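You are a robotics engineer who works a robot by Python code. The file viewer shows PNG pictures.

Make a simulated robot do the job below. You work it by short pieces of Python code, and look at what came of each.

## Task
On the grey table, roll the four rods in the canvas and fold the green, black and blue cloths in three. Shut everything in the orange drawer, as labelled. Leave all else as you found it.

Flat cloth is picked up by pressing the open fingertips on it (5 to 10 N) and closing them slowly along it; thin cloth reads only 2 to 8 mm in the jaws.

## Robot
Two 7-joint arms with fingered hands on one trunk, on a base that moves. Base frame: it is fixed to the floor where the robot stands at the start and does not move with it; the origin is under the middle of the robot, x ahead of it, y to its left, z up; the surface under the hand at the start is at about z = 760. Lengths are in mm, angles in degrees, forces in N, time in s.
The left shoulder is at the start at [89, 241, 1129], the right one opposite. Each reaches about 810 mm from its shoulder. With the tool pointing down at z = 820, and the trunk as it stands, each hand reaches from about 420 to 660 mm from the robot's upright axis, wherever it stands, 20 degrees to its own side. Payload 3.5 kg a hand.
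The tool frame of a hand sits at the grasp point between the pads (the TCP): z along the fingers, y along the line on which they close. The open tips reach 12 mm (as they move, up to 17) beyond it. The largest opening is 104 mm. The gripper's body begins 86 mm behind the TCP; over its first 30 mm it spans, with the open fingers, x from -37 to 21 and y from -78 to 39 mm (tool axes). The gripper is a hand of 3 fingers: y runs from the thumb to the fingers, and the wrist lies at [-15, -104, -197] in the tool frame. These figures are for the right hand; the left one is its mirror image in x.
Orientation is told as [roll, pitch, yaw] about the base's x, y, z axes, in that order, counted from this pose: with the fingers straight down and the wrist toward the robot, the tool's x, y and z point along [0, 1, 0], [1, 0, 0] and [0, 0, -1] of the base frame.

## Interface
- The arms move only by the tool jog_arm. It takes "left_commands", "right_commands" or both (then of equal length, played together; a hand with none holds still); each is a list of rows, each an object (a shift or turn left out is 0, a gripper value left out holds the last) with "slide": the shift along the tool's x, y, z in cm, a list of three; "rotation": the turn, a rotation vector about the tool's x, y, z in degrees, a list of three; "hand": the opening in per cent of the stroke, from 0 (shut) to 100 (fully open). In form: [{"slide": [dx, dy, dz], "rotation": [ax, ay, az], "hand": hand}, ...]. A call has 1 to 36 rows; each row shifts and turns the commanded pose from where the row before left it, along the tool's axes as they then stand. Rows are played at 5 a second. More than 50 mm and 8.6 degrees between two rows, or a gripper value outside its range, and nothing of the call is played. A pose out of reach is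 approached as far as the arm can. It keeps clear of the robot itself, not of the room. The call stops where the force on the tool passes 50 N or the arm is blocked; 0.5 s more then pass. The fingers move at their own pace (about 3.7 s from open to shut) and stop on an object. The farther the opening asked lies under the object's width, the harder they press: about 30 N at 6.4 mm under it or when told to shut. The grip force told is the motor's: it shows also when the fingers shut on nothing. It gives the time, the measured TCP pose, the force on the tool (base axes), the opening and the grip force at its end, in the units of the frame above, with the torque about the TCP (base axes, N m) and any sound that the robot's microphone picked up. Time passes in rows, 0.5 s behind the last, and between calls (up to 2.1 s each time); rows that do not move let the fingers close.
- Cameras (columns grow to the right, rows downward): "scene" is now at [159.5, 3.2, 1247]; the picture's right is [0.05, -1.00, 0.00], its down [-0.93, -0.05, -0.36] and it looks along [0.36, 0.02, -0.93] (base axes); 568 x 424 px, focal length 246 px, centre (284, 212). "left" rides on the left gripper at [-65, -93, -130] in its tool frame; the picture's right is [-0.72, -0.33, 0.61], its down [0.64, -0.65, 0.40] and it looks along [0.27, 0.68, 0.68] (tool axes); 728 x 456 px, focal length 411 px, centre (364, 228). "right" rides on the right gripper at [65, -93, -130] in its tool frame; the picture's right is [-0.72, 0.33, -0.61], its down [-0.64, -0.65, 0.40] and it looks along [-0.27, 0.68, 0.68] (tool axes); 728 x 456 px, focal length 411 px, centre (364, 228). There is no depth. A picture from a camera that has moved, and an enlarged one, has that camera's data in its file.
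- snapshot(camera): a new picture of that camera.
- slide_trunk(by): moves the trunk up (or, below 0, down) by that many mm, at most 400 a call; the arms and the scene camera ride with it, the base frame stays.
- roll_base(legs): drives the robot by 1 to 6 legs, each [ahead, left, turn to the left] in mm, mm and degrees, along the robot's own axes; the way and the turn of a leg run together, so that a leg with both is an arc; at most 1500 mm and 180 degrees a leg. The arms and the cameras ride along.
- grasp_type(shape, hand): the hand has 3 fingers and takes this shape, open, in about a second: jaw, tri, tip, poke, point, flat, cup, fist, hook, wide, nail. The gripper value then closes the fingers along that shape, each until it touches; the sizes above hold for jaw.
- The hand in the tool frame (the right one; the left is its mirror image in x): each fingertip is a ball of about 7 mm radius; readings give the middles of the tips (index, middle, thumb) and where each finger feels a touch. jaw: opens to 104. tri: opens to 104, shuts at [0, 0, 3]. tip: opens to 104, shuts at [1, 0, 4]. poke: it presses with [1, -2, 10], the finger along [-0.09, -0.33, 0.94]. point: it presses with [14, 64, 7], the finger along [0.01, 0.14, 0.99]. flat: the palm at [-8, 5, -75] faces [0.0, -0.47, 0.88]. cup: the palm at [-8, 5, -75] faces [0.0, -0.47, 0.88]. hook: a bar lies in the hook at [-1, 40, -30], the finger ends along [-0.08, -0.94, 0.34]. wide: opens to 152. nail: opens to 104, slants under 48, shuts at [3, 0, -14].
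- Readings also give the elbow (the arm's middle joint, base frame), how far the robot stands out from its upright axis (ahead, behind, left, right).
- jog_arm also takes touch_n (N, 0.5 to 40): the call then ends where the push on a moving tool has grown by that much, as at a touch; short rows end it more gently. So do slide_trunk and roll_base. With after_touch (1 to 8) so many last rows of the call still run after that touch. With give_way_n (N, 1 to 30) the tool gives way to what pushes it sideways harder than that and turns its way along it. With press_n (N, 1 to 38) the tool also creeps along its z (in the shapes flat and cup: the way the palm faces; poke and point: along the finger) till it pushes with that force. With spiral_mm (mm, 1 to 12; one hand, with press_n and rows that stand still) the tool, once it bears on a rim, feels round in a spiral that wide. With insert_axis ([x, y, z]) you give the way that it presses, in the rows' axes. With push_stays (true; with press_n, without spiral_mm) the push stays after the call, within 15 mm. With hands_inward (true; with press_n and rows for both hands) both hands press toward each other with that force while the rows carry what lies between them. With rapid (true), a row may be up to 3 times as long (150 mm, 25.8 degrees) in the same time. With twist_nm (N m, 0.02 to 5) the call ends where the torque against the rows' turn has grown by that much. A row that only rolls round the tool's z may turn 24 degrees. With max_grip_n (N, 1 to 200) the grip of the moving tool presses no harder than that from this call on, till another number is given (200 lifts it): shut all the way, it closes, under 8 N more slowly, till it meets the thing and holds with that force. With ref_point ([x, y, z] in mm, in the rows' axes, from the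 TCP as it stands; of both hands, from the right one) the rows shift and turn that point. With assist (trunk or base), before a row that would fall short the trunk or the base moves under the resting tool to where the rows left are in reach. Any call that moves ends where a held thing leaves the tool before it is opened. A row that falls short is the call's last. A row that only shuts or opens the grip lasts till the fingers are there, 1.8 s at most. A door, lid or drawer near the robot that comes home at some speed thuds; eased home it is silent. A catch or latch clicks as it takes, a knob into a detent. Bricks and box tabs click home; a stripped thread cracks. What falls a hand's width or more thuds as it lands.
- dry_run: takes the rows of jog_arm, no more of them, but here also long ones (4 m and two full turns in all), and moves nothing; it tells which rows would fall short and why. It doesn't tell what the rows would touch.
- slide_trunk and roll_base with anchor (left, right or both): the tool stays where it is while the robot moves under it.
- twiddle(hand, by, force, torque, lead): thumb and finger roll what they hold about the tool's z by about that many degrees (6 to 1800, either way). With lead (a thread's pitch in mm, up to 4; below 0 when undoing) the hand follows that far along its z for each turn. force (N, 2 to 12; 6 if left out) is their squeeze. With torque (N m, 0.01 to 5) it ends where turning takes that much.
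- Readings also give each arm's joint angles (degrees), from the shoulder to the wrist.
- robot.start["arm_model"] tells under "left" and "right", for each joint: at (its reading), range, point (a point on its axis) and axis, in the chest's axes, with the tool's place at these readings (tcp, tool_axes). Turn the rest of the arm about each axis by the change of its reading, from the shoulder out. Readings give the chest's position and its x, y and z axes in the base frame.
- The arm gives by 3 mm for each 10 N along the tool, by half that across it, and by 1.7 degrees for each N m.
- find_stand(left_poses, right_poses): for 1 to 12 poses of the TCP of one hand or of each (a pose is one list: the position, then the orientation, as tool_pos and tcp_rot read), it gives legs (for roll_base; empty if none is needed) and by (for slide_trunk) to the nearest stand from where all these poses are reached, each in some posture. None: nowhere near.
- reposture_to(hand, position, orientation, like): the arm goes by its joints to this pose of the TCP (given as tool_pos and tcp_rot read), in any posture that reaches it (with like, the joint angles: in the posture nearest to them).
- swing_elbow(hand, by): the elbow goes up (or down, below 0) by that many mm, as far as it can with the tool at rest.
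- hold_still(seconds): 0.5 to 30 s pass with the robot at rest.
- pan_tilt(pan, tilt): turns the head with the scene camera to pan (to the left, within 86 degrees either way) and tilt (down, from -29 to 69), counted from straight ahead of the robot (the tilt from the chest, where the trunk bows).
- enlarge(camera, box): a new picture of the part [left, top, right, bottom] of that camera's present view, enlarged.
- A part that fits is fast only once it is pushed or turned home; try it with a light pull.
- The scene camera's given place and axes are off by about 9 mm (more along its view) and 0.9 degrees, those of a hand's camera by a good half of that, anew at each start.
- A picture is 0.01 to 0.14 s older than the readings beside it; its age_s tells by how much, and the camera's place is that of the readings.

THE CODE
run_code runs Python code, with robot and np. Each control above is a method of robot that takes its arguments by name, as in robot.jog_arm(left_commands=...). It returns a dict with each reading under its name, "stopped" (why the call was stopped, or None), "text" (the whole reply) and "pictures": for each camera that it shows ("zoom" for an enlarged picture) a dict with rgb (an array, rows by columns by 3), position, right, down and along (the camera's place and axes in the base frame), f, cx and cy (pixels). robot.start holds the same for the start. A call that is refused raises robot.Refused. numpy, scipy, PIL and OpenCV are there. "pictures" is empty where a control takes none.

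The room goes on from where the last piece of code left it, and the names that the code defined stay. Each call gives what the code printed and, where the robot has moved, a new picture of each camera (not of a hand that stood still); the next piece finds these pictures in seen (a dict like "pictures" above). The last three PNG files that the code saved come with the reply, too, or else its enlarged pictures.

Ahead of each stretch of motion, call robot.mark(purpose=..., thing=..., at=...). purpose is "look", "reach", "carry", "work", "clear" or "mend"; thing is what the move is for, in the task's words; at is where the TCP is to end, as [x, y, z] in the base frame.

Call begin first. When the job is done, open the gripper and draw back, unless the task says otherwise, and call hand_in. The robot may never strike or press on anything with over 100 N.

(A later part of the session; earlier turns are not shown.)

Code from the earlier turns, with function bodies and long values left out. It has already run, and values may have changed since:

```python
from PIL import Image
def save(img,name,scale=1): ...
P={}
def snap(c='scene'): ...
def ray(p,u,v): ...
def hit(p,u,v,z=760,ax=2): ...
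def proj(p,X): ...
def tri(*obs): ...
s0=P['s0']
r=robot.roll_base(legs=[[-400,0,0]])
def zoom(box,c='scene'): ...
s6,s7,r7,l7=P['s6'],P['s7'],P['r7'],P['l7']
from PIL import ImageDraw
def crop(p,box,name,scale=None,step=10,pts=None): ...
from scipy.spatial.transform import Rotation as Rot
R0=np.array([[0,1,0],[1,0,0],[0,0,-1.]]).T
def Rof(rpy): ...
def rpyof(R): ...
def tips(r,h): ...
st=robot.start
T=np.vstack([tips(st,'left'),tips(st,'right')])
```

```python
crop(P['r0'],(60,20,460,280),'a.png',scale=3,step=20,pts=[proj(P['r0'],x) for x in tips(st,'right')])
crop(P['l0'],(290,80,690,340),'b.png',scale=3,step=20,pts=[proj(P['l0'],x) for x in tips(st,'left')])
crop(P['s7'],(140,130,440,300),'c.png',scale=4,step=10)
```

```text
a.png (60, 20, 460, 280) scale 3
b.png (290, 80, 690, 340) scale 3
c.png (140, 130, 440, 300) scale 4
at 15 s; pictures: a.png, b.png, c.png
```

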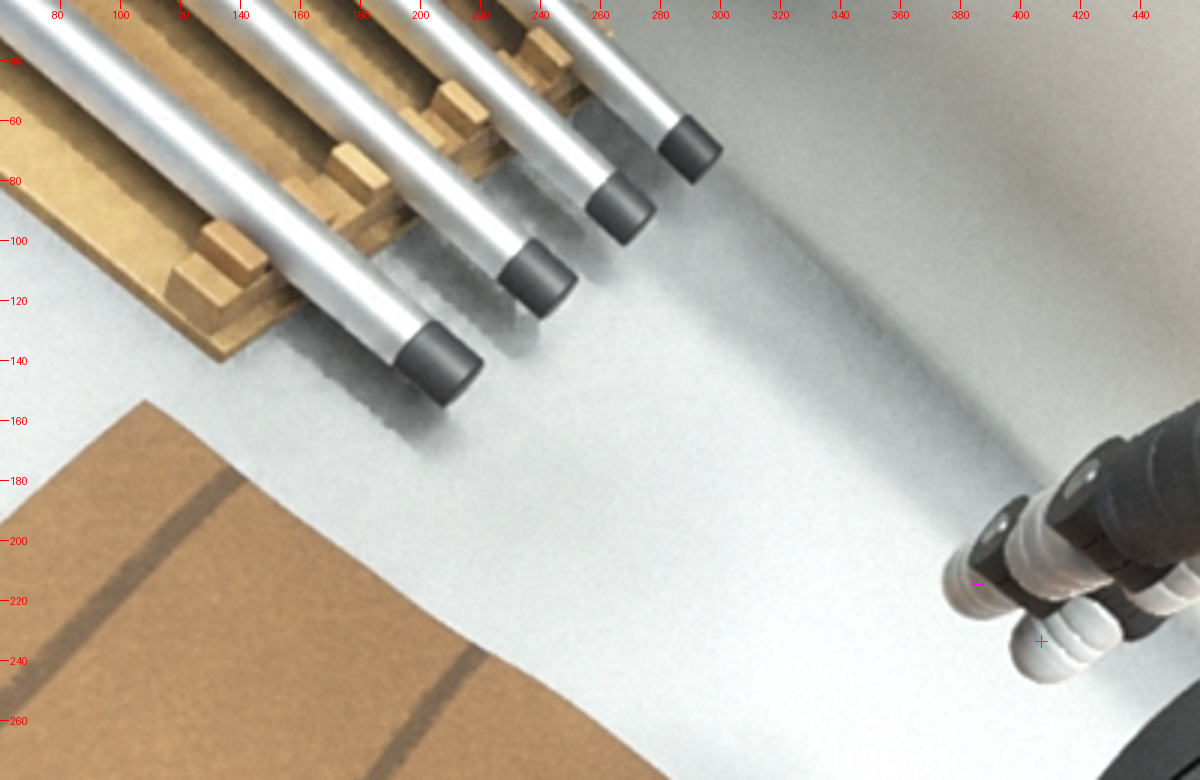

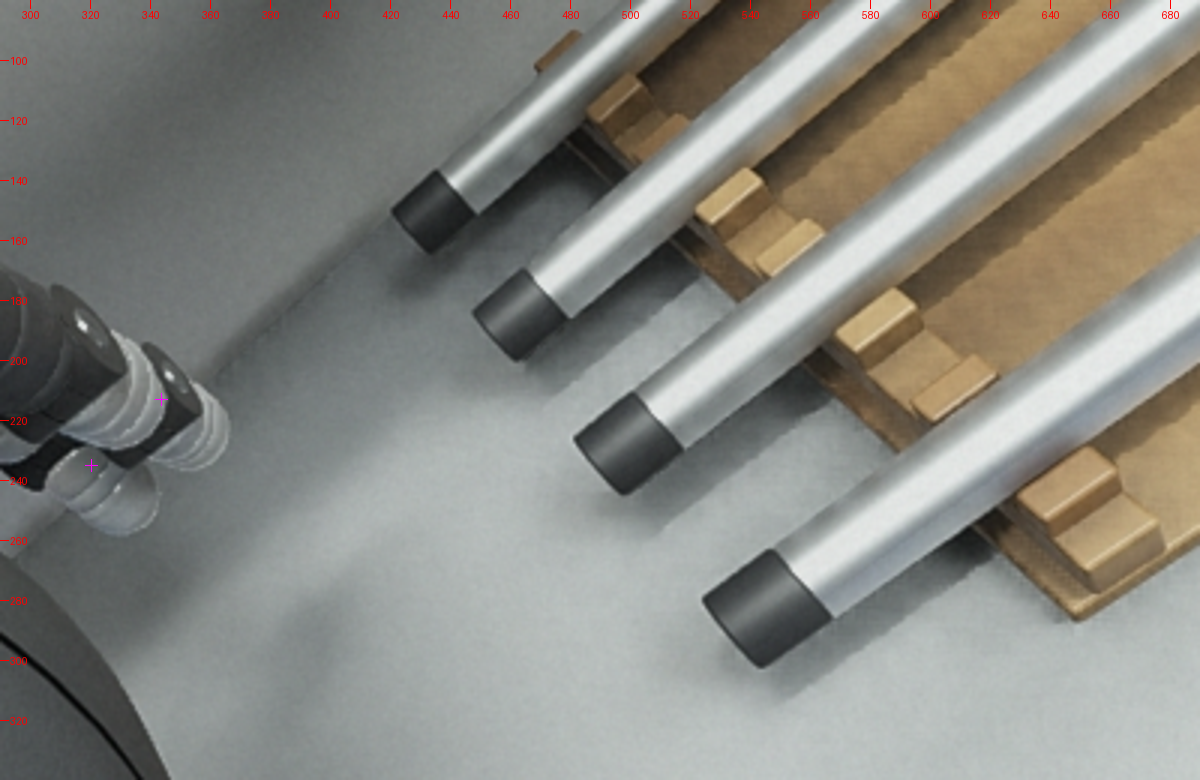

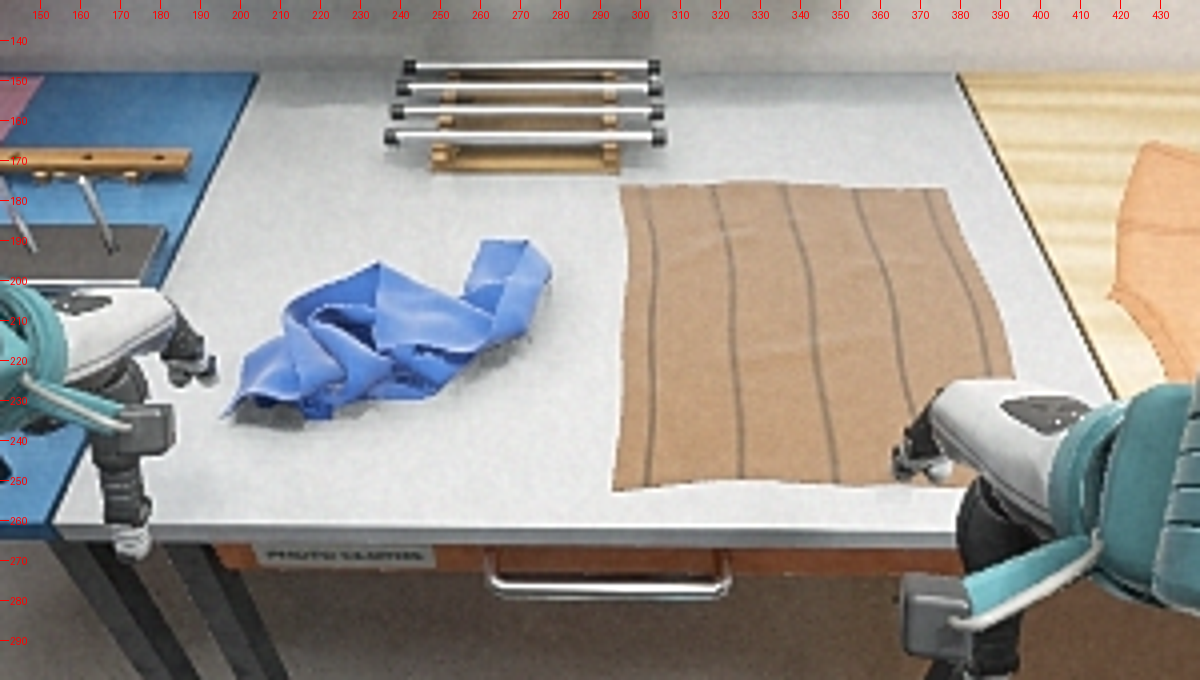

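```python
from scipy.optimize import least_squares
OBS=[]  # (picture, camera, point name, u, v, sigma)
def add(p,cam,org,sc,d,sig=0.6):
    for n,(x,y) in d.items(): OBS.append((p,cam,n,org[0]+x/sc,org[1]+y/sc,sig))
add(s0,'scene',(150,70),4,dict(L1=(279,233),L2=(288,178),L3=(298,125),L4=(308,75),R1=(695,250),R2=(695,194),R3=(695,141),R4=(695,89),kL=(341,290),kR=(632,302),cFL=(626,329),cFR=(1125,357)))
add(s0,'scene',(150,70),4,dict(t2=(112,248),t5=(980,417),t4=(975,190),t3=(938,188),t0=(173,68)),0.8)
add(s0,'scene',(0,0),1,dict(cNL=(297,300.5),cNR=(454,312.5)),1)
add(s6,'scene',(150,190),4,dict(L1=(252,271),L2=(266,219),L3=(279,170),L4=(290,125),R1=(649,274),R2=(645,219),R3=(641,171),R4=(637,126),kL=(312,323),kR=(591,323),cFL=(589,352),cFR=(1077,361),tFR=(1057,117)))
add(s6,'scene',(150,190),4,dict(t2=(92,305),t5=(947,459),t4=(897,228),t3=(865,225),t0=(166,132),t1=(140,130)),0.8)
add(P['r0'],'right',(60,20),3,dict(R1=(438,363),R2=(537,278),R3=(620,208),R4=(690,149),kR=(222,362),cFL=(145,400)),0.8)
add(P['r0'],'right',(60,20),3,dict(t3=(978,583),t4=(1047,647)),1.5)
add(P['l0'],'left',(290,80),3,dict(L1=(767,608),L2=(628,443),L3=(520,314),L4=(434,212),kL=(1078,620)),0.8)
add(P['l0'],'left',(290,80),3,dict(t0=(193,432),t1=(120,497)),1.5)
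add(s7,'scene',(140,130),4,dict(L1=(391,136),L2=(397,111),L3=(403,87),L4=(409,66),R1=(659,137),R2=(657,112),R3=(656,88),R4=(654,67),kL=(431,172),kR=(620,174),cFL=(620,185),cFR=(946,189),cNL=(613,490),tFR=(955,73),tFL=(260,73),bC=(220,418),bD=(379,262)))
add(r7,'right',(0,0),2,dict(cNL=(345,185)),1)
add(l7,'left',(0,0),1,dict(bC=(386,261),tFL=(241,86),bD=(393,68)),1.2)
add(s0,'scene',(0,0),1,dict(bC=(161,260.5),bD=(214,194.5)),1)
add(s6,'scene',(0,0),2,dict(bD=(404,661),railL=(150,160),railR=(1047,155),gBL=(302,366),gBR=(555,369),kBL=(612,369),kBR=(867,361)),1)
add(s7,'scene',(0,0),2,dict(railL=(336,62),railR=(844,58),gBL=(401,208),gBR=(564,211),kBL=(601,211),kBR=(764,205)),1)
add(P['s1'],'scene',(0,0),1,dict(railL=(101,201),railR=(494,200),gBL=(149,288),gBR=(278,291),kBL=(306,291),kBR=(435,287)),1)
FIX={'t%d'%i:T[i] for i in range(6)}
CAL={c:np.zeros(6) for c in('scene','left','right')}
def corr(p,c):
    B=np.array([p['right'],p['down'],p['along']]).T
    B2=B@Rot.from_rotvec(np.radians(c[3:])).as_matrix()
    q=dict(p);q['position']=np.array(p['position'])+B@c[:3];q['right'],q['down'],q['along']=B2.T
    return q
ONT=['kL','kR','tFR','tFL','cFL','cFR','cNL','cNR']
def bundle(zt=None):
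    names=sorted({o[2] for o in OBS if o[2] not in FIX})
    X0=[]
    for n in names:
        ob=[(o[0],o[3],o[4]) for o in OBS if o[2]==n]
        X0.append(tri(*ob)[0] if len(ob)>1 else hit(*ob[0]))
    cams=['scene','left','right']
    def f(x):
        C={c:x[6*i:6*i+6] for i,c in enumerate(cams)}
        X=dict(FIX);X.update({n:x[19+3*i:22+3*i] for i,n in enumerate(names)})
        cache={};res=[]
        for p,c,n,u,v,s in OBS:
            if id(p) not in cache: cache[id(p)]=corr(p,C[c])
            res+=list((proj(cache[id(p)],X[n])-[u,v])/s)
        res+=list(C['scene']/[7,7,10,.7,.7,.7])+list(C['left']/[4,4,5,.4,.4,.4])+list(C['right']/[4,4,5,.4,.4,.4])
        for n in ONT:
            if n in X: res.append((X[n][2]-x[18]-(1.5 if n[0]=='c' else 0))/1.0)
        res.append((x[18]-760)/5 if zt is None else (x[18]-zt)/0.5)
        return np.array(res)
    s=least_squares(f,np.r_[np.zeros(18),760,np.ravel(X0)],loss='soft_l1')
    for i,c in enumerate(cams): CAL[c]=s.x[6*i:6*i+6]; print(c,np.round(CAL[c],2).tolist())
    print('table',s.x[18],'rms',np.sqrt(np.mean(s.fun**2)))
    for i,o in enumerate(OBS):
        if np.abs(s.fun[2*i:2*i+2]).max()>2: print('big',o[1:5],s.fun[2*i:2*i+2])
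    return {n:s.x[19+3*i:22+3*i] for i,n in enumerate(names)}
X=bundle()
for n,v in X.items(): print(n,v)
```

```text
scene [-7.91, -9.79, 9.75, 0.04, -0.62, 0.14]
left [-4.61, -4.3, 6.07, 0.22, -0.23, 0.13]
right [0.09, -0.66, 2.08, -0.14, -0.16, -0.18]
table 759.1828637923825 rms 0.4658305555684886
L1 [542.5 184.5 786.5]
L2 [581.9 184.4 787.1]
L3 [621.  184.1 787.9]
L4 [661.  184.  787.1]
R1 [541.2 -52.3 786.1]
R2 [581.2 -52.4 786.3]
R3 [620.2 -52.8 787.1]
R4 [661.3 -52.9 786.2]
bC [241.3 263.  760.1]
bD [375.2 169.5 786.7]
cFL [504.4 -16.6 760.7]
cFR [ 498.9 -298.7  760.7]
cNL [181.6  -6.2 760.6]
cNR [ 177.2 -288.6  760.7]
gBL [595.1 282.8 974.2]
gBR [592.7  26.3 970. ]
kBL [593.6 -30.4 969.2]
kBR [ 599.5 -286.   974.3]
kL [524.2 151.1 759.4]
kR [524.4 -18.8 759.1]
railL [ 598.8  322.5 1162.5]
railR [ 602.5 -340.3 1160.5]
tFL [695.8 345.8 759.1]
tFR [ 694.6 -359.2  759.2]
at 15 s; pictures: none, as the robot has not moved
```

```python
def C(p,c='scene'): return corr(p,CAL[c])
cs7=C(s7);cr7=C(r7,'right');cl7=C(l7,'left')
crop(r7,(0,0,400,350),'a.png',scale=3,step=20)
save(P['z7d']['rgb'],'b.png',2)
print('front edge',hit(cs7,153,260.8,759.2),hit(cs7,370,262.2,759.2), hit(cr7,100/2,72/2,759.2),hit(cr7,780/2,640/2,759.2))
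```

```text
a.png (0, 0, 400, 350) scale 3
front edge [156.  346.  759.2] [ 154.7 -195.9  759.2] [150.6  61.9 759.2] [ 151.1 -246.2  759.2]
at 15 s; pictures: a.png, b.png
```

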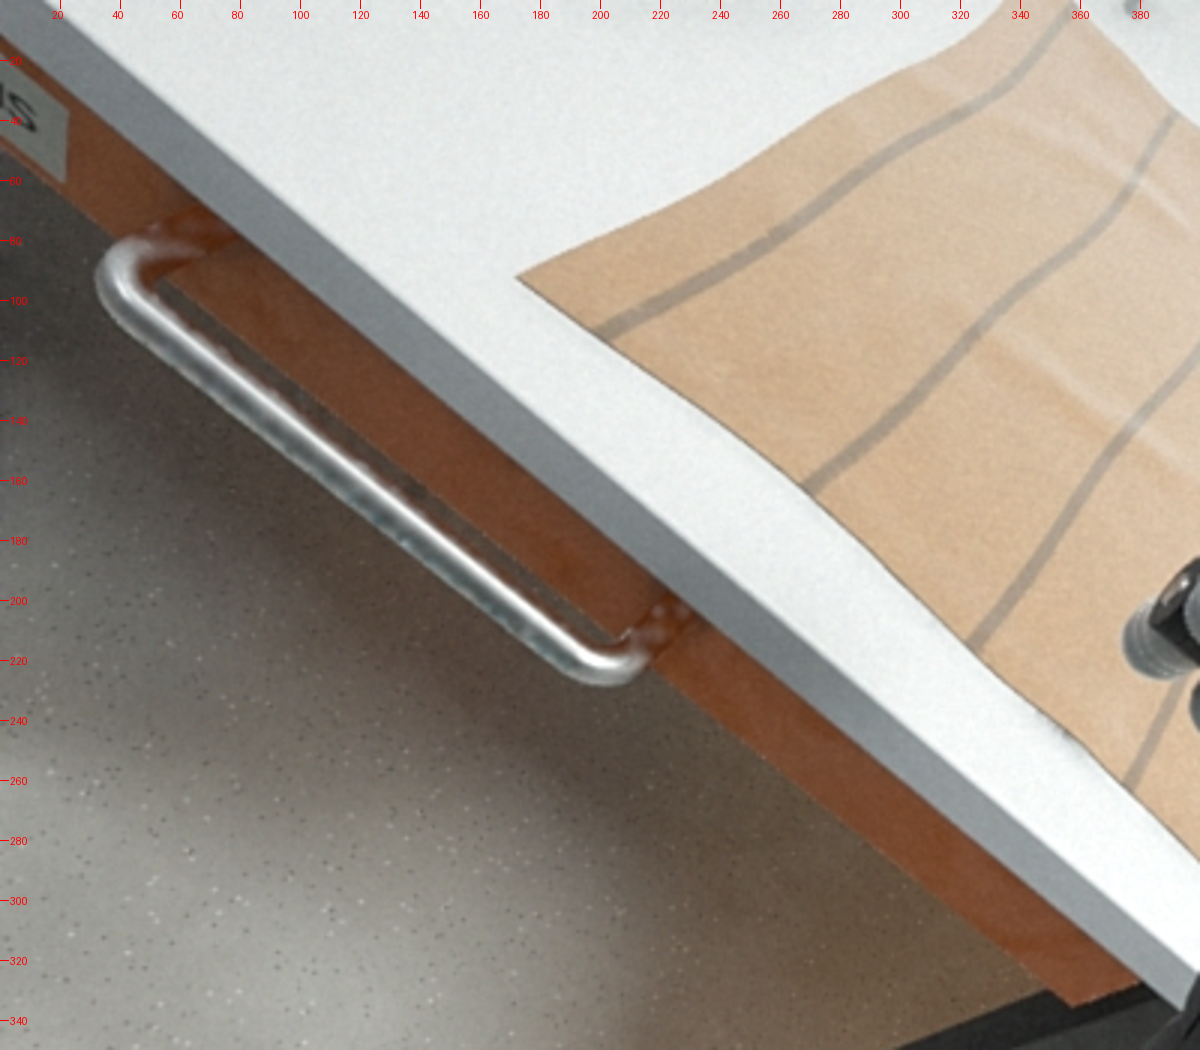

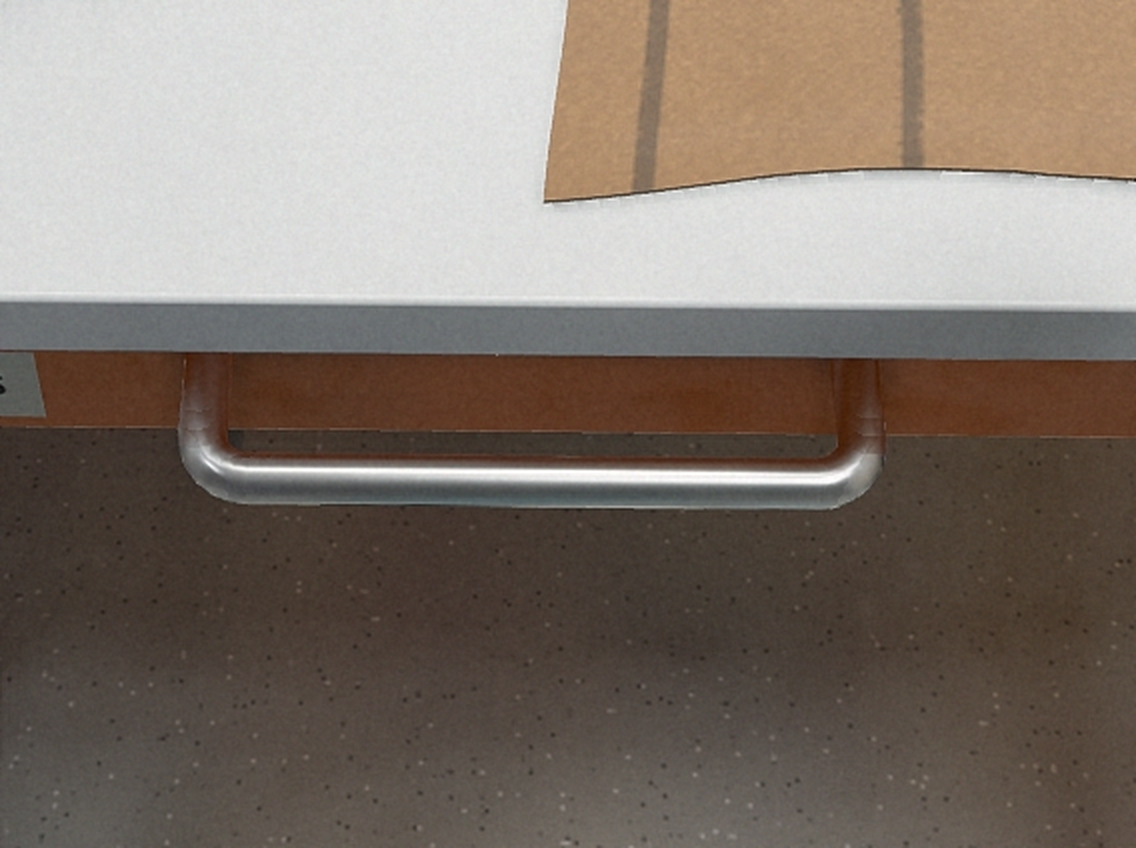

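```python
zd=C(P['z7d']);za=C(P['z7a'])
print('hL',tri((zd,200/2,480/2),(cr7,100/3,275/3)))
print('hR',tri((zd,862/2,486/2),(cr7,612/3,680/3)))
print('label corner',tri((zd,46/2,417/2),(cr7,66/3,183/3)))
crop(l7,(600,130,728,260),'a.png',scale=6,step=10)
for x in (160,170,180):
  print(x,'bottom R',hit(cr7,1072/3,1005/3,x,0),'bottom L',hit(za,37,224,x,0),'bottom mid',hit(zd,280,216,x,0))
print('table underside',hit(zd,280,177,153,0))
for z in (670,680,690,700): print(z,hit(zd,100,240,z),hit(zd,431,243,z),hit(cr7,100/3,275/3,z),hit(cr7,612/3,680/3,z))
```

```text
hL (array([158.3,  76.1, 679.9]), [array([ 0.1, -2.3]), array([-1.2,  0.9])])
hR (array([164.1, -84.3, 669.2]), [array([ 0.2, -2.8]), array([-1.1,  1. ])])
label corner (array([198.1, 121.7, 642. ]), [array([ 0.2, -1.8]), array([-1. ,  0.6])])
a.png (600, 130, 728, 260) scale 6
160 bottom R [ 160.  -256.6  696.4] bottom L [160.  252.6 700.5] bottom mid [160.  -10.  697.5]
170 bottom R [ 170.  -264.9  680.7] bottom L [170.  259.5 684. ] bottom mid [170.  -10.5 680.9]
180 bottom R [ 180.  -273.2  665. ] bottom L [180.  266.5 667.5] bottom mid [180.  -11.  664.3]
table underside [153.   -9.  741.7]
670 [162.8  77.2 670. ] [162.1 -83.9 670. ] [165.5  81.2 670. ] [165.1 -84.4 670. ]
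680 [157.  76. 680.] [156.3 -82.4 680. ] [159.4  76.2 680. ] [159.1 -84.6 680. ]
690 [151.2  74.9 690. ] [150.6 -80.9 690. ] [153.4  71.2 690. ] [153.1 -84.8 690. ]
700 [145.4  73.8 700. ] [144.8 -79.4 700. ] [147.3  66.1 700. ] [147.1 -84.9 700. ]
at 15 s; pictures: a.png
```

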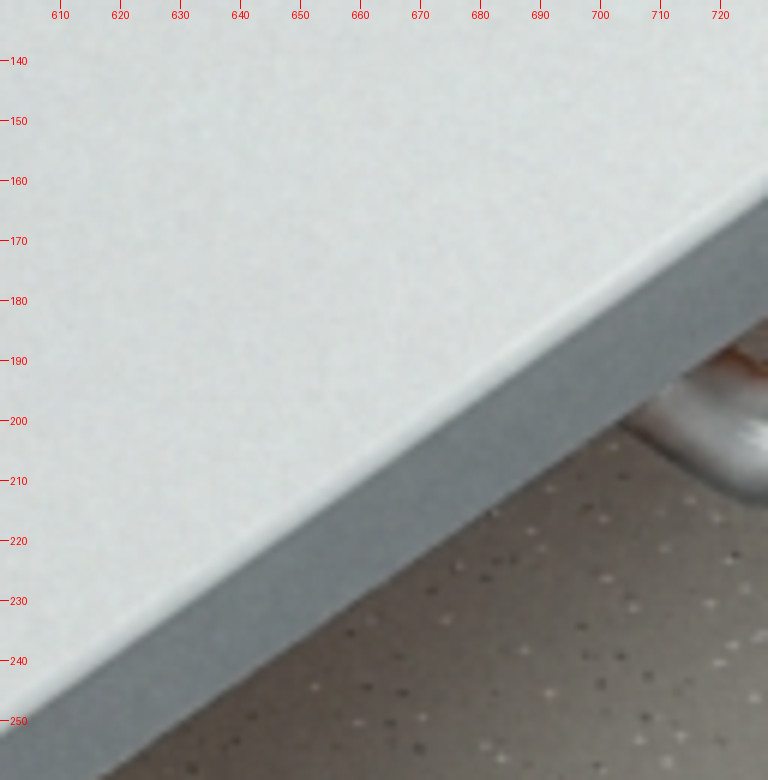

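```python
from scipy.spatial.transform import Slerp
ZT=759.2
S={'r':None}
def upd(r):
    if 'left_tool_pos' in r: S['r']=r
    return r
upd(r)
def pose(h):
    r=S['r'];return np.array(r[h+'_tool_pos'],float),Rof(r[h+'_tcp_rot'])
def brief(r=None):
    r=r or S['r']
    print('t',r['t'],'stopped',r['stopped'],'base',r.get('robot x, y, heading'),'trunk',r.get('trunk travel left (down, up)'))
    for h in('left','right'):
        print(' ',h,r[h+'_tool_pos'],r[h+'_tcp_rot'],'F',r[h+'_ft_force'],'w',r[h+'_width'],'g',r[h+'_grip_force'],'q',r[h+'_joint angles'],'el',r[h+'_elbow'])
    for ln in r['text'].split('\n'):
        k=ln.split(':')[0]
        if not(k.startswith(('left_','right_','t','robot x','stands','chest','head pan','at ')) and ':' in ln and len(k)<32 and not any(w in k for w in('touch','mean','feel'))): print('   >',ln)
def asR(o): 
    o=np.asarray(o,float); return o if o.shape==(3,3) else Rof(o)
def torows(p0,Rm0,seq):
    rows=[];p,Rm=np.array(p0,float),Rm0
    for q,Rq,g in seq:
        d=Rm.T@(np.asarray(q)-p)/10; rv=Rot.from_matrix(Rm.T@Rq).as_rotvec(degrees=True)
        row={'slide':[float(round(x,4)) for x in d],'rotation':[float(round(x,4)) for x in rv]}
        if g is not None: row['hand']=float(np.clip(g/104*100,0,100))
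        rows.append(row);p,Rm=np.asarray(q,float),Rq
    return rows
def plan(ways,v=40,w=7.5,smooth=True,start=None,nmin=None):
    """ways: hand -> list of (pos,ori,opening mm or None); equal lengths. v mm/row (number or list per leg)."""
    hs=list(ways);K=len(ways[hs[0]])
    pts={h:[(start or {}).get(h,pose(h))]+[(np.array(p,float),asR(o)) for p,o,g in ways[h]] for h in hs}
    vs=v if np.ndim(v) else [v]*K
    dur=[]
    for k in range(K):
        d=max(max(np.linalg.norm(pts[h][k+1][0]-pts[h][k][0])/vs[k],np.degrees(Rot.from_matrix(pts[h][k][1].T@pts[h][k+1][1]).magnitude())/w) for h in hs)
        dur.append(max(d,(nmin[k] if nmin else 0),0.2))
    Tk=np.r_[0,np.cumsum(dur)];N=int(np.ceil(Tk[-1]-1e-6));Tk=Tk*N/Tk[-1]
    out={}
    for h in hs:
        Pp=np.array([x[0] for x in pts[h]]);sl=Slerp(Tk,Rot.from_matrix([x[1] for x in pts[h]]))
        at=lambda t:np.array([np.interp(t,Tk,Pp[:,i]) for i in range(3)])
        seq=[]
        for i in range(1,N+1):
            hw=min(1.0,i,N-i) if smooth else 0
            p=np.mean([at(i+a) for a in np.linspace(-hw,hw,7)],0)
            k=min(K-1,int(np.searchsorted(Tk,i-1e-6))-1)
            seq.append((p,sl(min(i,Tk[-1])).as_matrix(),ways[h][k][2]))
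        out[h]=seq
    return out
def play(seqs,start=None,dry=False,quiet=False,**kw):
    rows={h:torows(*(start or {}).get(h,pose(h)),s) for h,s in seqs.items()}
    N=len(next(iter(rows.values())))
    if dry:
        r=robot.dry_run(**{h+'_commands':x[:36] for h,x in rows.items()});print(N,'rows:',r['text']);return r
    for i in range(0,N,36):
        r=upd(robot.jog_arm(**{h+'_commands':x[i:i+36] for h,x in rows.items()},**kw))
        if r['stopped']: break
    if not quiet: brief(r)
    return r
def go(left=None,right=None,v=40,w=7.5,smooth=True,nmin=None,start=None,dry=False,**kw):
    ways={h:x for h,x in(('left',left),('right',right)) if x}
    return play(plan(ways,v,w,smooth,start,nmin),start=start,dry=dry,**kw)
def drylong(left=None,right=None,off=(0,0,0)):
    a={}
    for h,x in(('left',left),('right',right)):
        if x: a[h+'_commands']=torows(*pose(h),[(np.array(p,float)+off,asR(o),None) for p,o in x])
    r=robot.dry_run(**a);print(r['text']);return r
print('feet',hit(cs7,765/2,762/2,0),hit(cs7,712/2,684/2,0),hit(cs7,450/2,681/2,0),hit(cs7,415/2,680/2,0))
cs6=C(s6)
print('green back flap',hit(cs6,560/2,322/2,612,0),hit(cs7,568/2,178/2,612,0))
for bx in(-60,-20):
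  drylong(right=[([542,66,830],[0,-25,0]),([542,66,787],[0,-25,0]),([440,-152,770],[0,-10,0]),([661,66,830],[0,-25,0]),([661,66,787],[0,-25,0]),([350,-152,770],[0,-10,0])],off=np.array([-393-bx,0,0]))
print(robot.find_stand(right_poses=[[661,66,787,0,-25,0],[542,66,787,0,-25,0],[440,-152,770,0,-10,0],[350,-152,770,0,-10,0]])['text'])
```

```text
feet [  52.  -405.3    0. ] [ 208.1 -321.     0. ] [209.5 310.5   0. ] [211. 396.   0.]
green back flap [ 612.    21.1 1012.4] [ 612.    19.9 1012.5]
right hand would fall short: row 6 (row 6: joint 3, 5 at its end (1 is at the shoulder); short by 25.0 mm and 1.0 degrees; another posture of the arm reaches the last pose; with assist the robot looks for a place from which the rows are in reach)
right fingertips at the last pose, as now bent (base frame): [[74.0, -146.0, 777.0], [76.0, -163.0, 777.0], [-41.0, -152.0, 758.0]]
right hand would fall short: row 6 (row 6: joint 3, 5 at its end (1 is at the shoulder); short by 37.0 mm and 1.0 degrees; another posture of the arm reaches the last pose; with assist the robot looks for a place from which the rows are in reach)
right fingertips at the last pose, as now bent (base frame): [[34.0, -146.0, 777.0], [36.0, -163.0, 776.0], [-81.0, -152.0, 758.0]]
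legs: [[300.0, 225.0, 0.0]]
by: -100.0
at 15 s; pictures: scene
```

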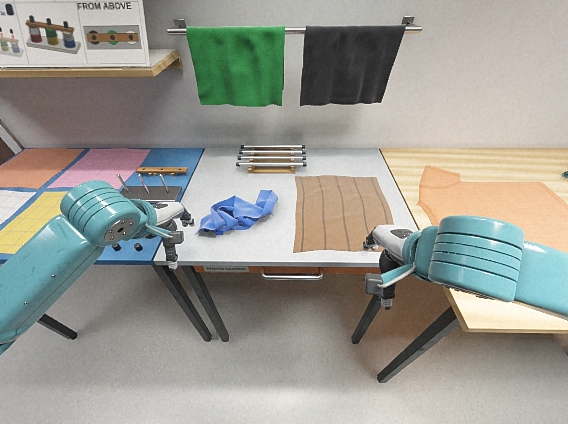

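```python
AM=st['arm_model']
def _rot(a,t):
    x,y,z=a;K=np.array([[0,-z,y],[z,0,-x],[-y,x,0]]);return np.eye(3)+np.sin(t)*K+(1-np.cos(t))*K@K
MM={h:dict(at=np.array(AM[h]['at']),rg=np.array(AM[h]['range']),pt=np.array(AM[h]['point']),ax=np.array([np.array(a)/np.linalg.norm(a) for a in AM[h]['axis']]),tcp=np.array(AM[h]['tcp']),R=np.array(AM[h]['tool_axes']).T) for h in('left','right')}
def fk(h,q):
    m=MM[h];Rm=np.eye(3);t=np.zeros(3);pts=[];axs=[]
    for i in range(7):
        pts.append(Rm@m['pt'][i]+t);axs.append(Rm@m['ax'][i])
        Ri=_rot(m['ax'][i],np.radians(q[i]-m['at'][i]));t=Rm@(m['pt'][i]-Ri@m['pt'][i])+t;Rm=Rm@Ri
    return Rm@m['tcp']+t,Rm@m['R'],np.array(pts),np.array(axs)
def chest(base=None,dz=0):
    r=S['r'];cp=np.array(r['chest position'],float);cR=np.array(r['chest axes']).T
    if base is not None:
        b=r['robot x, y, heading'];Rz=_rot([0,0,1],np.radians((base[2] if len(base)>2 else 0)-b[2]))
        cp=Rz@(cp-[b[0],b[1],0])+[base[0],base[1],0];cR=Rz@cR
    return cp+[0,0,dz],cR
def ik(h,p,o,q0,ch=None,iters=120,pref=None):
    cp,cR=ch or chest();pt=cR.T@(np.array(p,float)-cp);Rt=cR.T@asR(o);q=np.array(q0,float);rg=MM[h]['rg'];mid=rg.mean(1);hw=(rg[:,1]-rg[:,0])/2
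    for it in range(iters):
        x,Rm,pts,axs=fk(h,q);e=np.r_[pt-x,200*Rot.from_matrix(Rt@Rm.T).as_rotvec()]
        J=np.vstack([np.cross(axs,x-pts).T,200*axs.T]);Ji=J.T@np.linalg.inv(J@J.T+100*np.eye(6))
        u=(q-mid)/hw;g=-0.15*u**5 if it<iters-12 else 0*u
        dq=Ji@e+(np.eye(7)-np.linalg.pinv(J)@J)@g
        dq*=min(1,0.25/np.abs(dq).max()) if np.abs(dq).max()>0 else 1
        q=np.clip(q+np.degrees(dq),rg[:,0]+2,rg[:,1]-2)
    x,Rm,pts,axs=fk(h,q)
    return q,np.linalg.norm(pt-x),np.degrees(Rot.from_matrix(Rt@Rm.T).magnitude()),pts@cR.T+cp
def check(h,poses,q0=None,ch=None):
    q=q0 if q0 is not None else S['r'][h+'_joint angles']
    for p,o in poses:
        q,e,a,pts=ik(h,p,o,q,ch);print(h[0],np.array(p),rpyof(asR(o)),'q',np.round(q),'err %.0f %.0f'%(e,a),'elb',np.round(pts[3]),'wr',np.round(pts[5]))
    return q
qL=np.array(st['left_joint angles']);qR=np.array(st['right_joint angles'])
print(fk('right',qL)[0],fk('left',qL)[0])
print(fk('right',qL)[1],fk('left',qL)[1])
seqs=[([542,66,787],[0,-25,0]),([440,-152,770],[0,-10,0]),([661,66,787],[0,-25,0]),([350,-152,770],[0,-10,0]),([485,-255,770],[0,0,0]),([370,-255,790],[0,-45,0])]
for b in([-60,0],[-100,0]):
  for q0 in(qR,qL):
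    print(b);check('right',seqs,q0,chest(b))
```

```text
[ 515.6 -240.2 -187.3] [ 515.6  240.3 -187.2]
[[ 0.   1.   0.2]
 [ 1.  -0.   0. ]
 [ 0.   0.2 -1. ]] [[-0.   1.   0.2]
 [ 1.   0.  -0. ]
 [-0.   0.2 -1. ]]
[-60, 0]
r [542  66 787] [  0. -25.   0.] q [  95.   -8. -126.   77. -156.   71.  -59.] err 0 0 elb [ 319. -175. 1081.] wr [364.  51. 922.]
r [ 440 -152  770] [  0. -10.   0.] q [  90.   40. -116.  120. -162.   73.  -74.] err 15 4 elb [ 266. -417. 1068.] wr [ 303. -167.  947.]
r [661  66 787] [  0. -25.   0.] q [  84.  -21. -123.   24. -148.   40.  -83.] err 0 0 elb [ 284. -111. 1033.] wr [483.  51. 922.]
r [ 350 -152  770] [  0. -10.   0.] q [ 104.   28. -142.  137. -162.   85.  -46.] err 29 8 elb [ 302. -368. 1120.] wr [ 212. -167.  948.]
r [ 485 -255  770] [0. 0. 0.] q [  78.   55.  -92.  108. -146.   57. -109.] err 0 0 elb [ 206. -472. 1051.] wr [ 381. -270.  967.]
r [ 370 -255  790] [  0. -45.   0.] q [ 109.   -6. -145.  142. -162.  113.   12.] err 219 37 elb [ 326. -195. 1147.] wr [ 139. -104.  960.]
[-60, 0]
r [542  66 787] [  0. -25.   0.] q [ 54.  -3. -69.  77. -19. -73.  74.] err 0 0 elb [ 240. -200.  917.] wr [364.  51. 922.]
r [ 440 -152  770] [  0. -10.   0.] q [ 39.  37. -56. 120.   3. -79.  63.] err 0 0 elb [ 160. -405.  912.] wr [ 303. -167.  946.]
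r [661  66 787] [  0. -25.   0.] q [ 73. -19. -74.  24.  -8. -43.  81.] err 0 0 elb [ 274. -115. 1006.] wr [483.  51. 922.]
r [ 350 -152  770] [  0. -10.   0.] q [ 28.  42. -59. 136.  -8. -86.  67.] err 0 0 elb [ 110. -424.  902.] wr [ 213. -167.  946.]
r [ 485 -255  770] [0. 0. 0.] q [ 50.  50. -55. 108.  30. -67.  53.] err 0 0 elb [ 173. -457.  975.] wr [ 381. -270.  967.]
r [ 370 -255  790] [  0. -45.   0.] q [ -5.  56. -40. 129. -64. -55. 101.] err 0 0 elb [  -4. -481.  947.] wr [ 157. -270.  856.]
[-100, 0]
r [542  66 787] [  0. -25.   0.] q [  93.   -9. -124.   65. -156.   63.  -65.] err 0 0 elb [ 276. -169. 1071.] wr [364.  51. 922.]
r [ 440 -152  770] [  0. -10.   0.] q [  86.   40. -108.  112. -162.   68.  -82.] err 5 1 elb [ 225. -413. 1054.] wr [ 303. -167.  946.]
r [661  66 787] [  0. -25.   0.] q [  79.  -21. -139.    4. -127.   28.  -92.] err 90 5 elb [ 234. -115. 1006.] wr [480. -21. 913.]
r [ 350 -152  770] [  0. -10.   0.] q [ 109.  -21.  -80.    4.  -72.  111. -170.] err 323 72 elb [ 256. -106. 1171.] wr [ 518.  -15. 1205.]
r [ 485 -255  770] [0. 0. 0.] q [ 105.  -21.  -85.    4.  -83.   90. -170.] err 340 41 elb [ 258. -106. 1148.] wr [ 522.  -14. 1164.]
r [ 370 -255  790] [  0. -45.   0.] q [ 124.  -21.  -81.    4.  -81.   86. -170.] err 484 64 elb [ 236. -106. 1237.] wr [ 481.  -14. 1338.]
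[-100, 0]
r [542  66 787] [  0. -25.   0.] q [ 61.  -5. -72.  65. -14. -67.  77.] err 0 0 elb [ 221. -189.  943.] wr [364.  51. 922.]
r [ 440 -152  770] [  0. -10.   0.] q [ 47.  37. -61. 112.   8. -75.  65.] err 0 0 elb [ 150. -401.  931.] wr [ 303. -167.  946.]
r [661  66 787] [  0. -25.   0.] q [ 77. -21. -39.   4. -37. -29.  76.] err 90 5 elb [ 248. -116. 1037.] wr [485. -21. 922.]
r [ 350 -152  770] [  0. -10.   0.] q [ 167.  -21.  -90.    4. -104.  102. -170.] err 719 25 elb [  97. -106. 1377.] wr [ 204.  -14. 1619.]
r [ 485 -255  770] [0. 0. 0.] q [ 168.  -21.  -75.    4.  -86.  110. -170.] err 741 23 elb [  87. -107. 1382.] wr [ 194.  -15. 1624.]
r [ 370 -255  790] [  0. -45.   0.] q [ 168.  -21.  -63.    4.  -72.   84. -170.] err 818 52 elb [  82. -109. 1385.] wr [ 190.  -16. 1626.]
at 15 s; pictures: none, as the robot has not moved
```

```python
tgt=([140,-60,880],[0,-20,0])
q1=check('right',[tgt],qL)
cp,cR=chest()
for a in np.linspace(0,1,9):
    q=qR+(q1-qR)*a;x,Rm,pts,_=fk('right',q)
    print(round(a,2),cp+cR@x,'cam',cp+cR@(x+Rm@[65,-93,-130]),'wr',cp+cR@pts[5],'el',cp+cR@pts[3])
for b in([-40,50],[-30,40]):
    print(b);check('right',[([542,66,787],[0,-20,0]),([440,-152,770],[0,0,0]),([661,66,787],[0,-25,0]),([344,-152,770],[0,0,0])],q1,chest(b))
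```

```text
r [140 -60 880] [  0. -20.   0.] q [ 40.  11. -46. 120. -13. -93.  46.] err 0 0 elb [-141. -279.  877.] wr [ -26.  -75. 1030.]
0.0 [  51.7 -155.1  881. ] cam [ -41.3  -90.5 1011.2] wr [ -52.1 -170.7 1078.6] el [-110.7 -431.1  994.8]
0.12 [  2.  -23.3 900.9] cam [ -48.6  -53.3 1063.1] wr [ -47.1 -158.1 1072.5] el [-107.5 -414.3  977.7]
0.25 [-45.4  63.8 987.7] cam [ -29.5  -52.7 1114.1] wr [ -42.7 -145.6 1066.5] el [-106.5 -396.7  960.8]
0.38 [ -45.4   86.5 1101.7] cam [  14.1  -73.2 1128.7] wr [ -38.8 -133.3 1060.5] el [-107.6 -378.4  944.4]
0.5 [  13.6   55.6 1182.6] cam [  55.3  -87.8 1096.1] wr [ -35.4 -121.1 1054.4] el [-110.7 -359.4  928.6]
0.62 [ 103.2    2.  1187.3] cam [  68.2  -79.4 1039.3] wr [ -32.4 -109.2 1048.4] el [-115.7 -339.9  913.8]
0.75 [ 175.2  -42.5 1113. ] cam [ 51.1 -51.3 993.4] wr [ -29.8  -97.6 1042.3] el [-122.6 -320.   900.1]
0.88 [190.9 -61.8 994.2] cam [ 24.9 -18.9 974.4] wr [ -27.5  -86.2 1036. ] el [-131.1 -299.7  887.8]
1.0 [140. -60. 880.] cam [  8.1   5.  970.3] wr [ -25.6  -75.1 1029.7] el [-141.1 -279.2  876.9]
[-40, 50]
r [542  66 787] [  0. -20.   0.] q [ 47.   4. -60.  90. -16. -76.  63.] err 0 0 elb [ 238. -188.  893.] wr [376.  51. 937.]
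r [ 440 -152  770] [0. 0. 0.] q [ 43.  48. -55. 122.  21. -79.  61.] err 0 0 elb [ 177. -397.  950.] wr [ 336. -167.  967.]
r [661  66 787] [  0. -25.   0.] q [ 66.  -2. -70.  56.  -9. -55.  75.] err 0 0 elb [ 298. -155.  963.] wr [483.  51. 922.]
r [ 344 -152  770] [0. 0. 0.] q [ 37.  57. -64. 140.  11. -84.  74.] err 0 0 elb [ 141. -429.  967.] wr [ 240. -167.  967.]
[-30, 40]
r [542  66 787] [  0. -20.   0.] q [ 47.   3. -61.  90. -18. -78.  64.] err 0 0 elb [ 244. -191.  891.] wr [376.  51. 937.]
r [ 440 -152  770] [0. 0. 0.] q [ 42.  47. -56. 124.  19. -81.  63.] err 0 0 elb [ 187. -403.  945.] wr [ 336. -167.  967.]
r [661  66 787] [  0. -25.   0.] q [ 65.  -2. -70.  58. -10. -57.  76.] err 0 0 elb [ 306. -162.  960.] wr [483.  51. 922.]
r [ 344 -152  770] [0. 0. 0.] q [ 36.  55. -64. 142.   9. -86.  75.] err 0 0 elb [ 151. -432.  958.] wr [ 240. -167.  967.]
at 15 s; pictures: none, as the robot has not moved
```

```python
def drive(x,y,hd=0,**kw):
    b=S['r']['robot x, y, heading'];a=np.radians(b[2]);d=np.array([x-b[0],y-b[1]])
    leg=[float(d@[np.cos(a),np.sin(a)]),float(d@[-np.sin(a),np.cos(a)]),float(hd-b[2]) if abs(hd-b[2])>1 else 0.0]
    return upd(robot.roll_base(legs=[leg],**kw))
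robot.mark(purpose='reach',thing='first rod',at=[542,66,787])
r=upd(robot.reposture_to(hand='right',position=[140,-30,880],orientation=[0,-20,0],like=[float(x) for x in q1]));brief()
r=drive(-50,45);brief()
if not r['stopped']:
    r=go(right=[([530,66,822],[0,-20,0],26)],nmin=[14],max_grip_n=15)
    print(r['right_fingertips'])
```

```text
t 19.2 stopped None base [-394.8, -0.6, 0.2] trunk [-227.0, 527.0]
  left [142.3, 242.1, 849.8] [0.0, 0.0, 0.3] F [0.2, 0.5, 0.1] w 103.5 g 0.0 q [44.2, 40.9, -32.7, 116.2, 30.9, -88.0, 41.0] el [-159.0, 426.0, 943.0]
  right [139.6, -29.9, 879.7] [-0.1, -20.0, 0.1] F [0.0, -0.2, 0.1] w 103.7 g 0.1 q [47.9, 11.4, -55.5, 116.2, -10.5, -95.5, 54.6] el [-113.0, -277.0, 899.0]
t 21.7 stopped None base [-59.0, 47.2, 0.3] trunk [-227.0, 527.0]
  left [479.5, 289.3, 849.7] [0.0, 0.0, 0.4] F [0.5, 0.6, -0.7] w 103.5 g 0.1 q [44.2, 40.9, -32.7, 116.2, 30.9, -88.0, 41.0] el [178.0, 473.0, 943.0]
  right [477.1, 17.4, 879.8] [-0.1, -20.0, 0.2] F [0.0, -0.3, 0.3] w 103.7 g 0.0 q [47.9, 11.4, -55.5, 116.3, -10.6, -95.5, 54.6] el [225.0, -230.0, 898.0]
t 25.0 stopped None base [-58.5, 47.3, 0.3] trunk [-227.0, 527.0]
  left [479.7, 289.5, 850.0] [0.0, 0.0, 0.4] F [0.2, 0.4, -0.3] w 103.5 g 0.1 q [44.2, 40.9, -32.7, 116.2, 30.9, -88.0, 41.0] el [179.0, 473.0, 943.0]
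  right [530.2, 67.0, 821.6] [-0.1, -20.0, 0.2] F [0.2, -0.2, 0.2] w 25.5 g 0.1 q [49.4, 3.0, -57.9, 92.6, -14.6, -80.4, 59.3] el [232.0, -185.0, 901.0]
   > right joints allow a turn about the tool's z of: [80.0, -150.0]
[[5.7, 20.0, 3.9], [-11.1, 20.1, 4.3], [-0.1, -20.9, 3.2]]
at 25 s; pictures: scene, right, left
```

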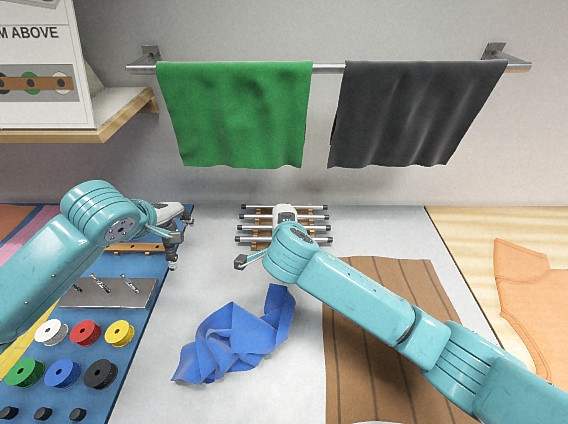

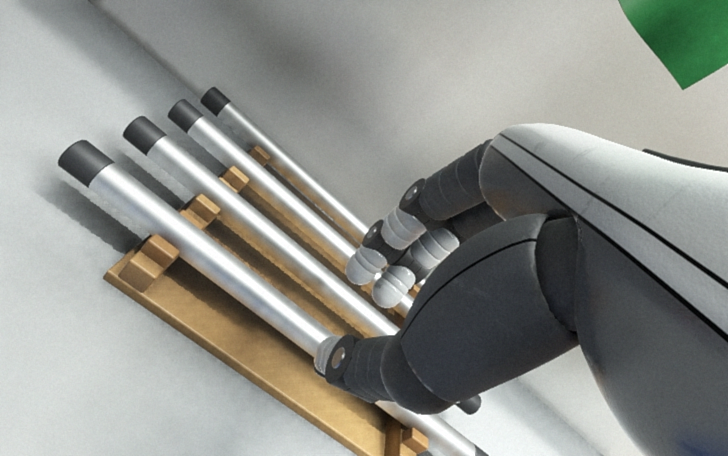

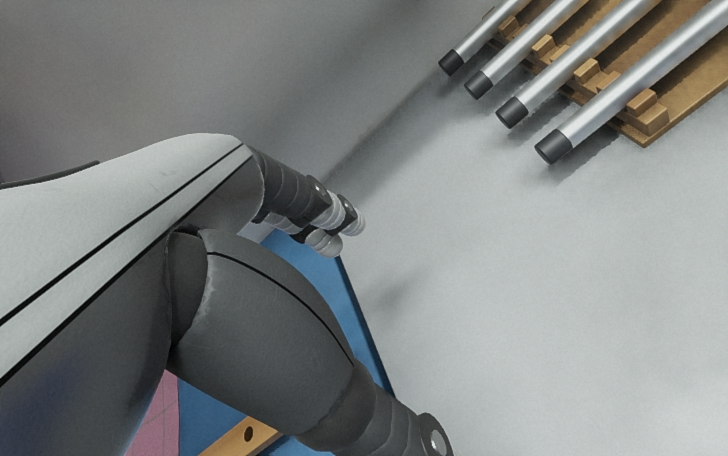

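```python
P['r8']=seen['right'];P['l8']=seen['left'];P['s8']=seen['scene']
cr=C(P['r8'],'right');cl=C(P['l8'],'left')
nm=['L1','L2','L3','L4','kL']
crop(P['r8'],(40,70,500,456),'a.png',scale=3,step=20,pts=[proj(cr,X[n]) for n in nm+['R1','R2']]+[proj(cr,x) for x in tips(S['r'],'right')])
crop(P['l8'],(420,20,700,200),'b.png',scale=4,step=20,pts=[proj(cl,X[n]) for n in nm])
```

```text
a.png (40, 70, 500, 456) scale 3
b.png (420, 20, 700, 200) scale 4
at 25 s; pictures: a.png, b.png
```

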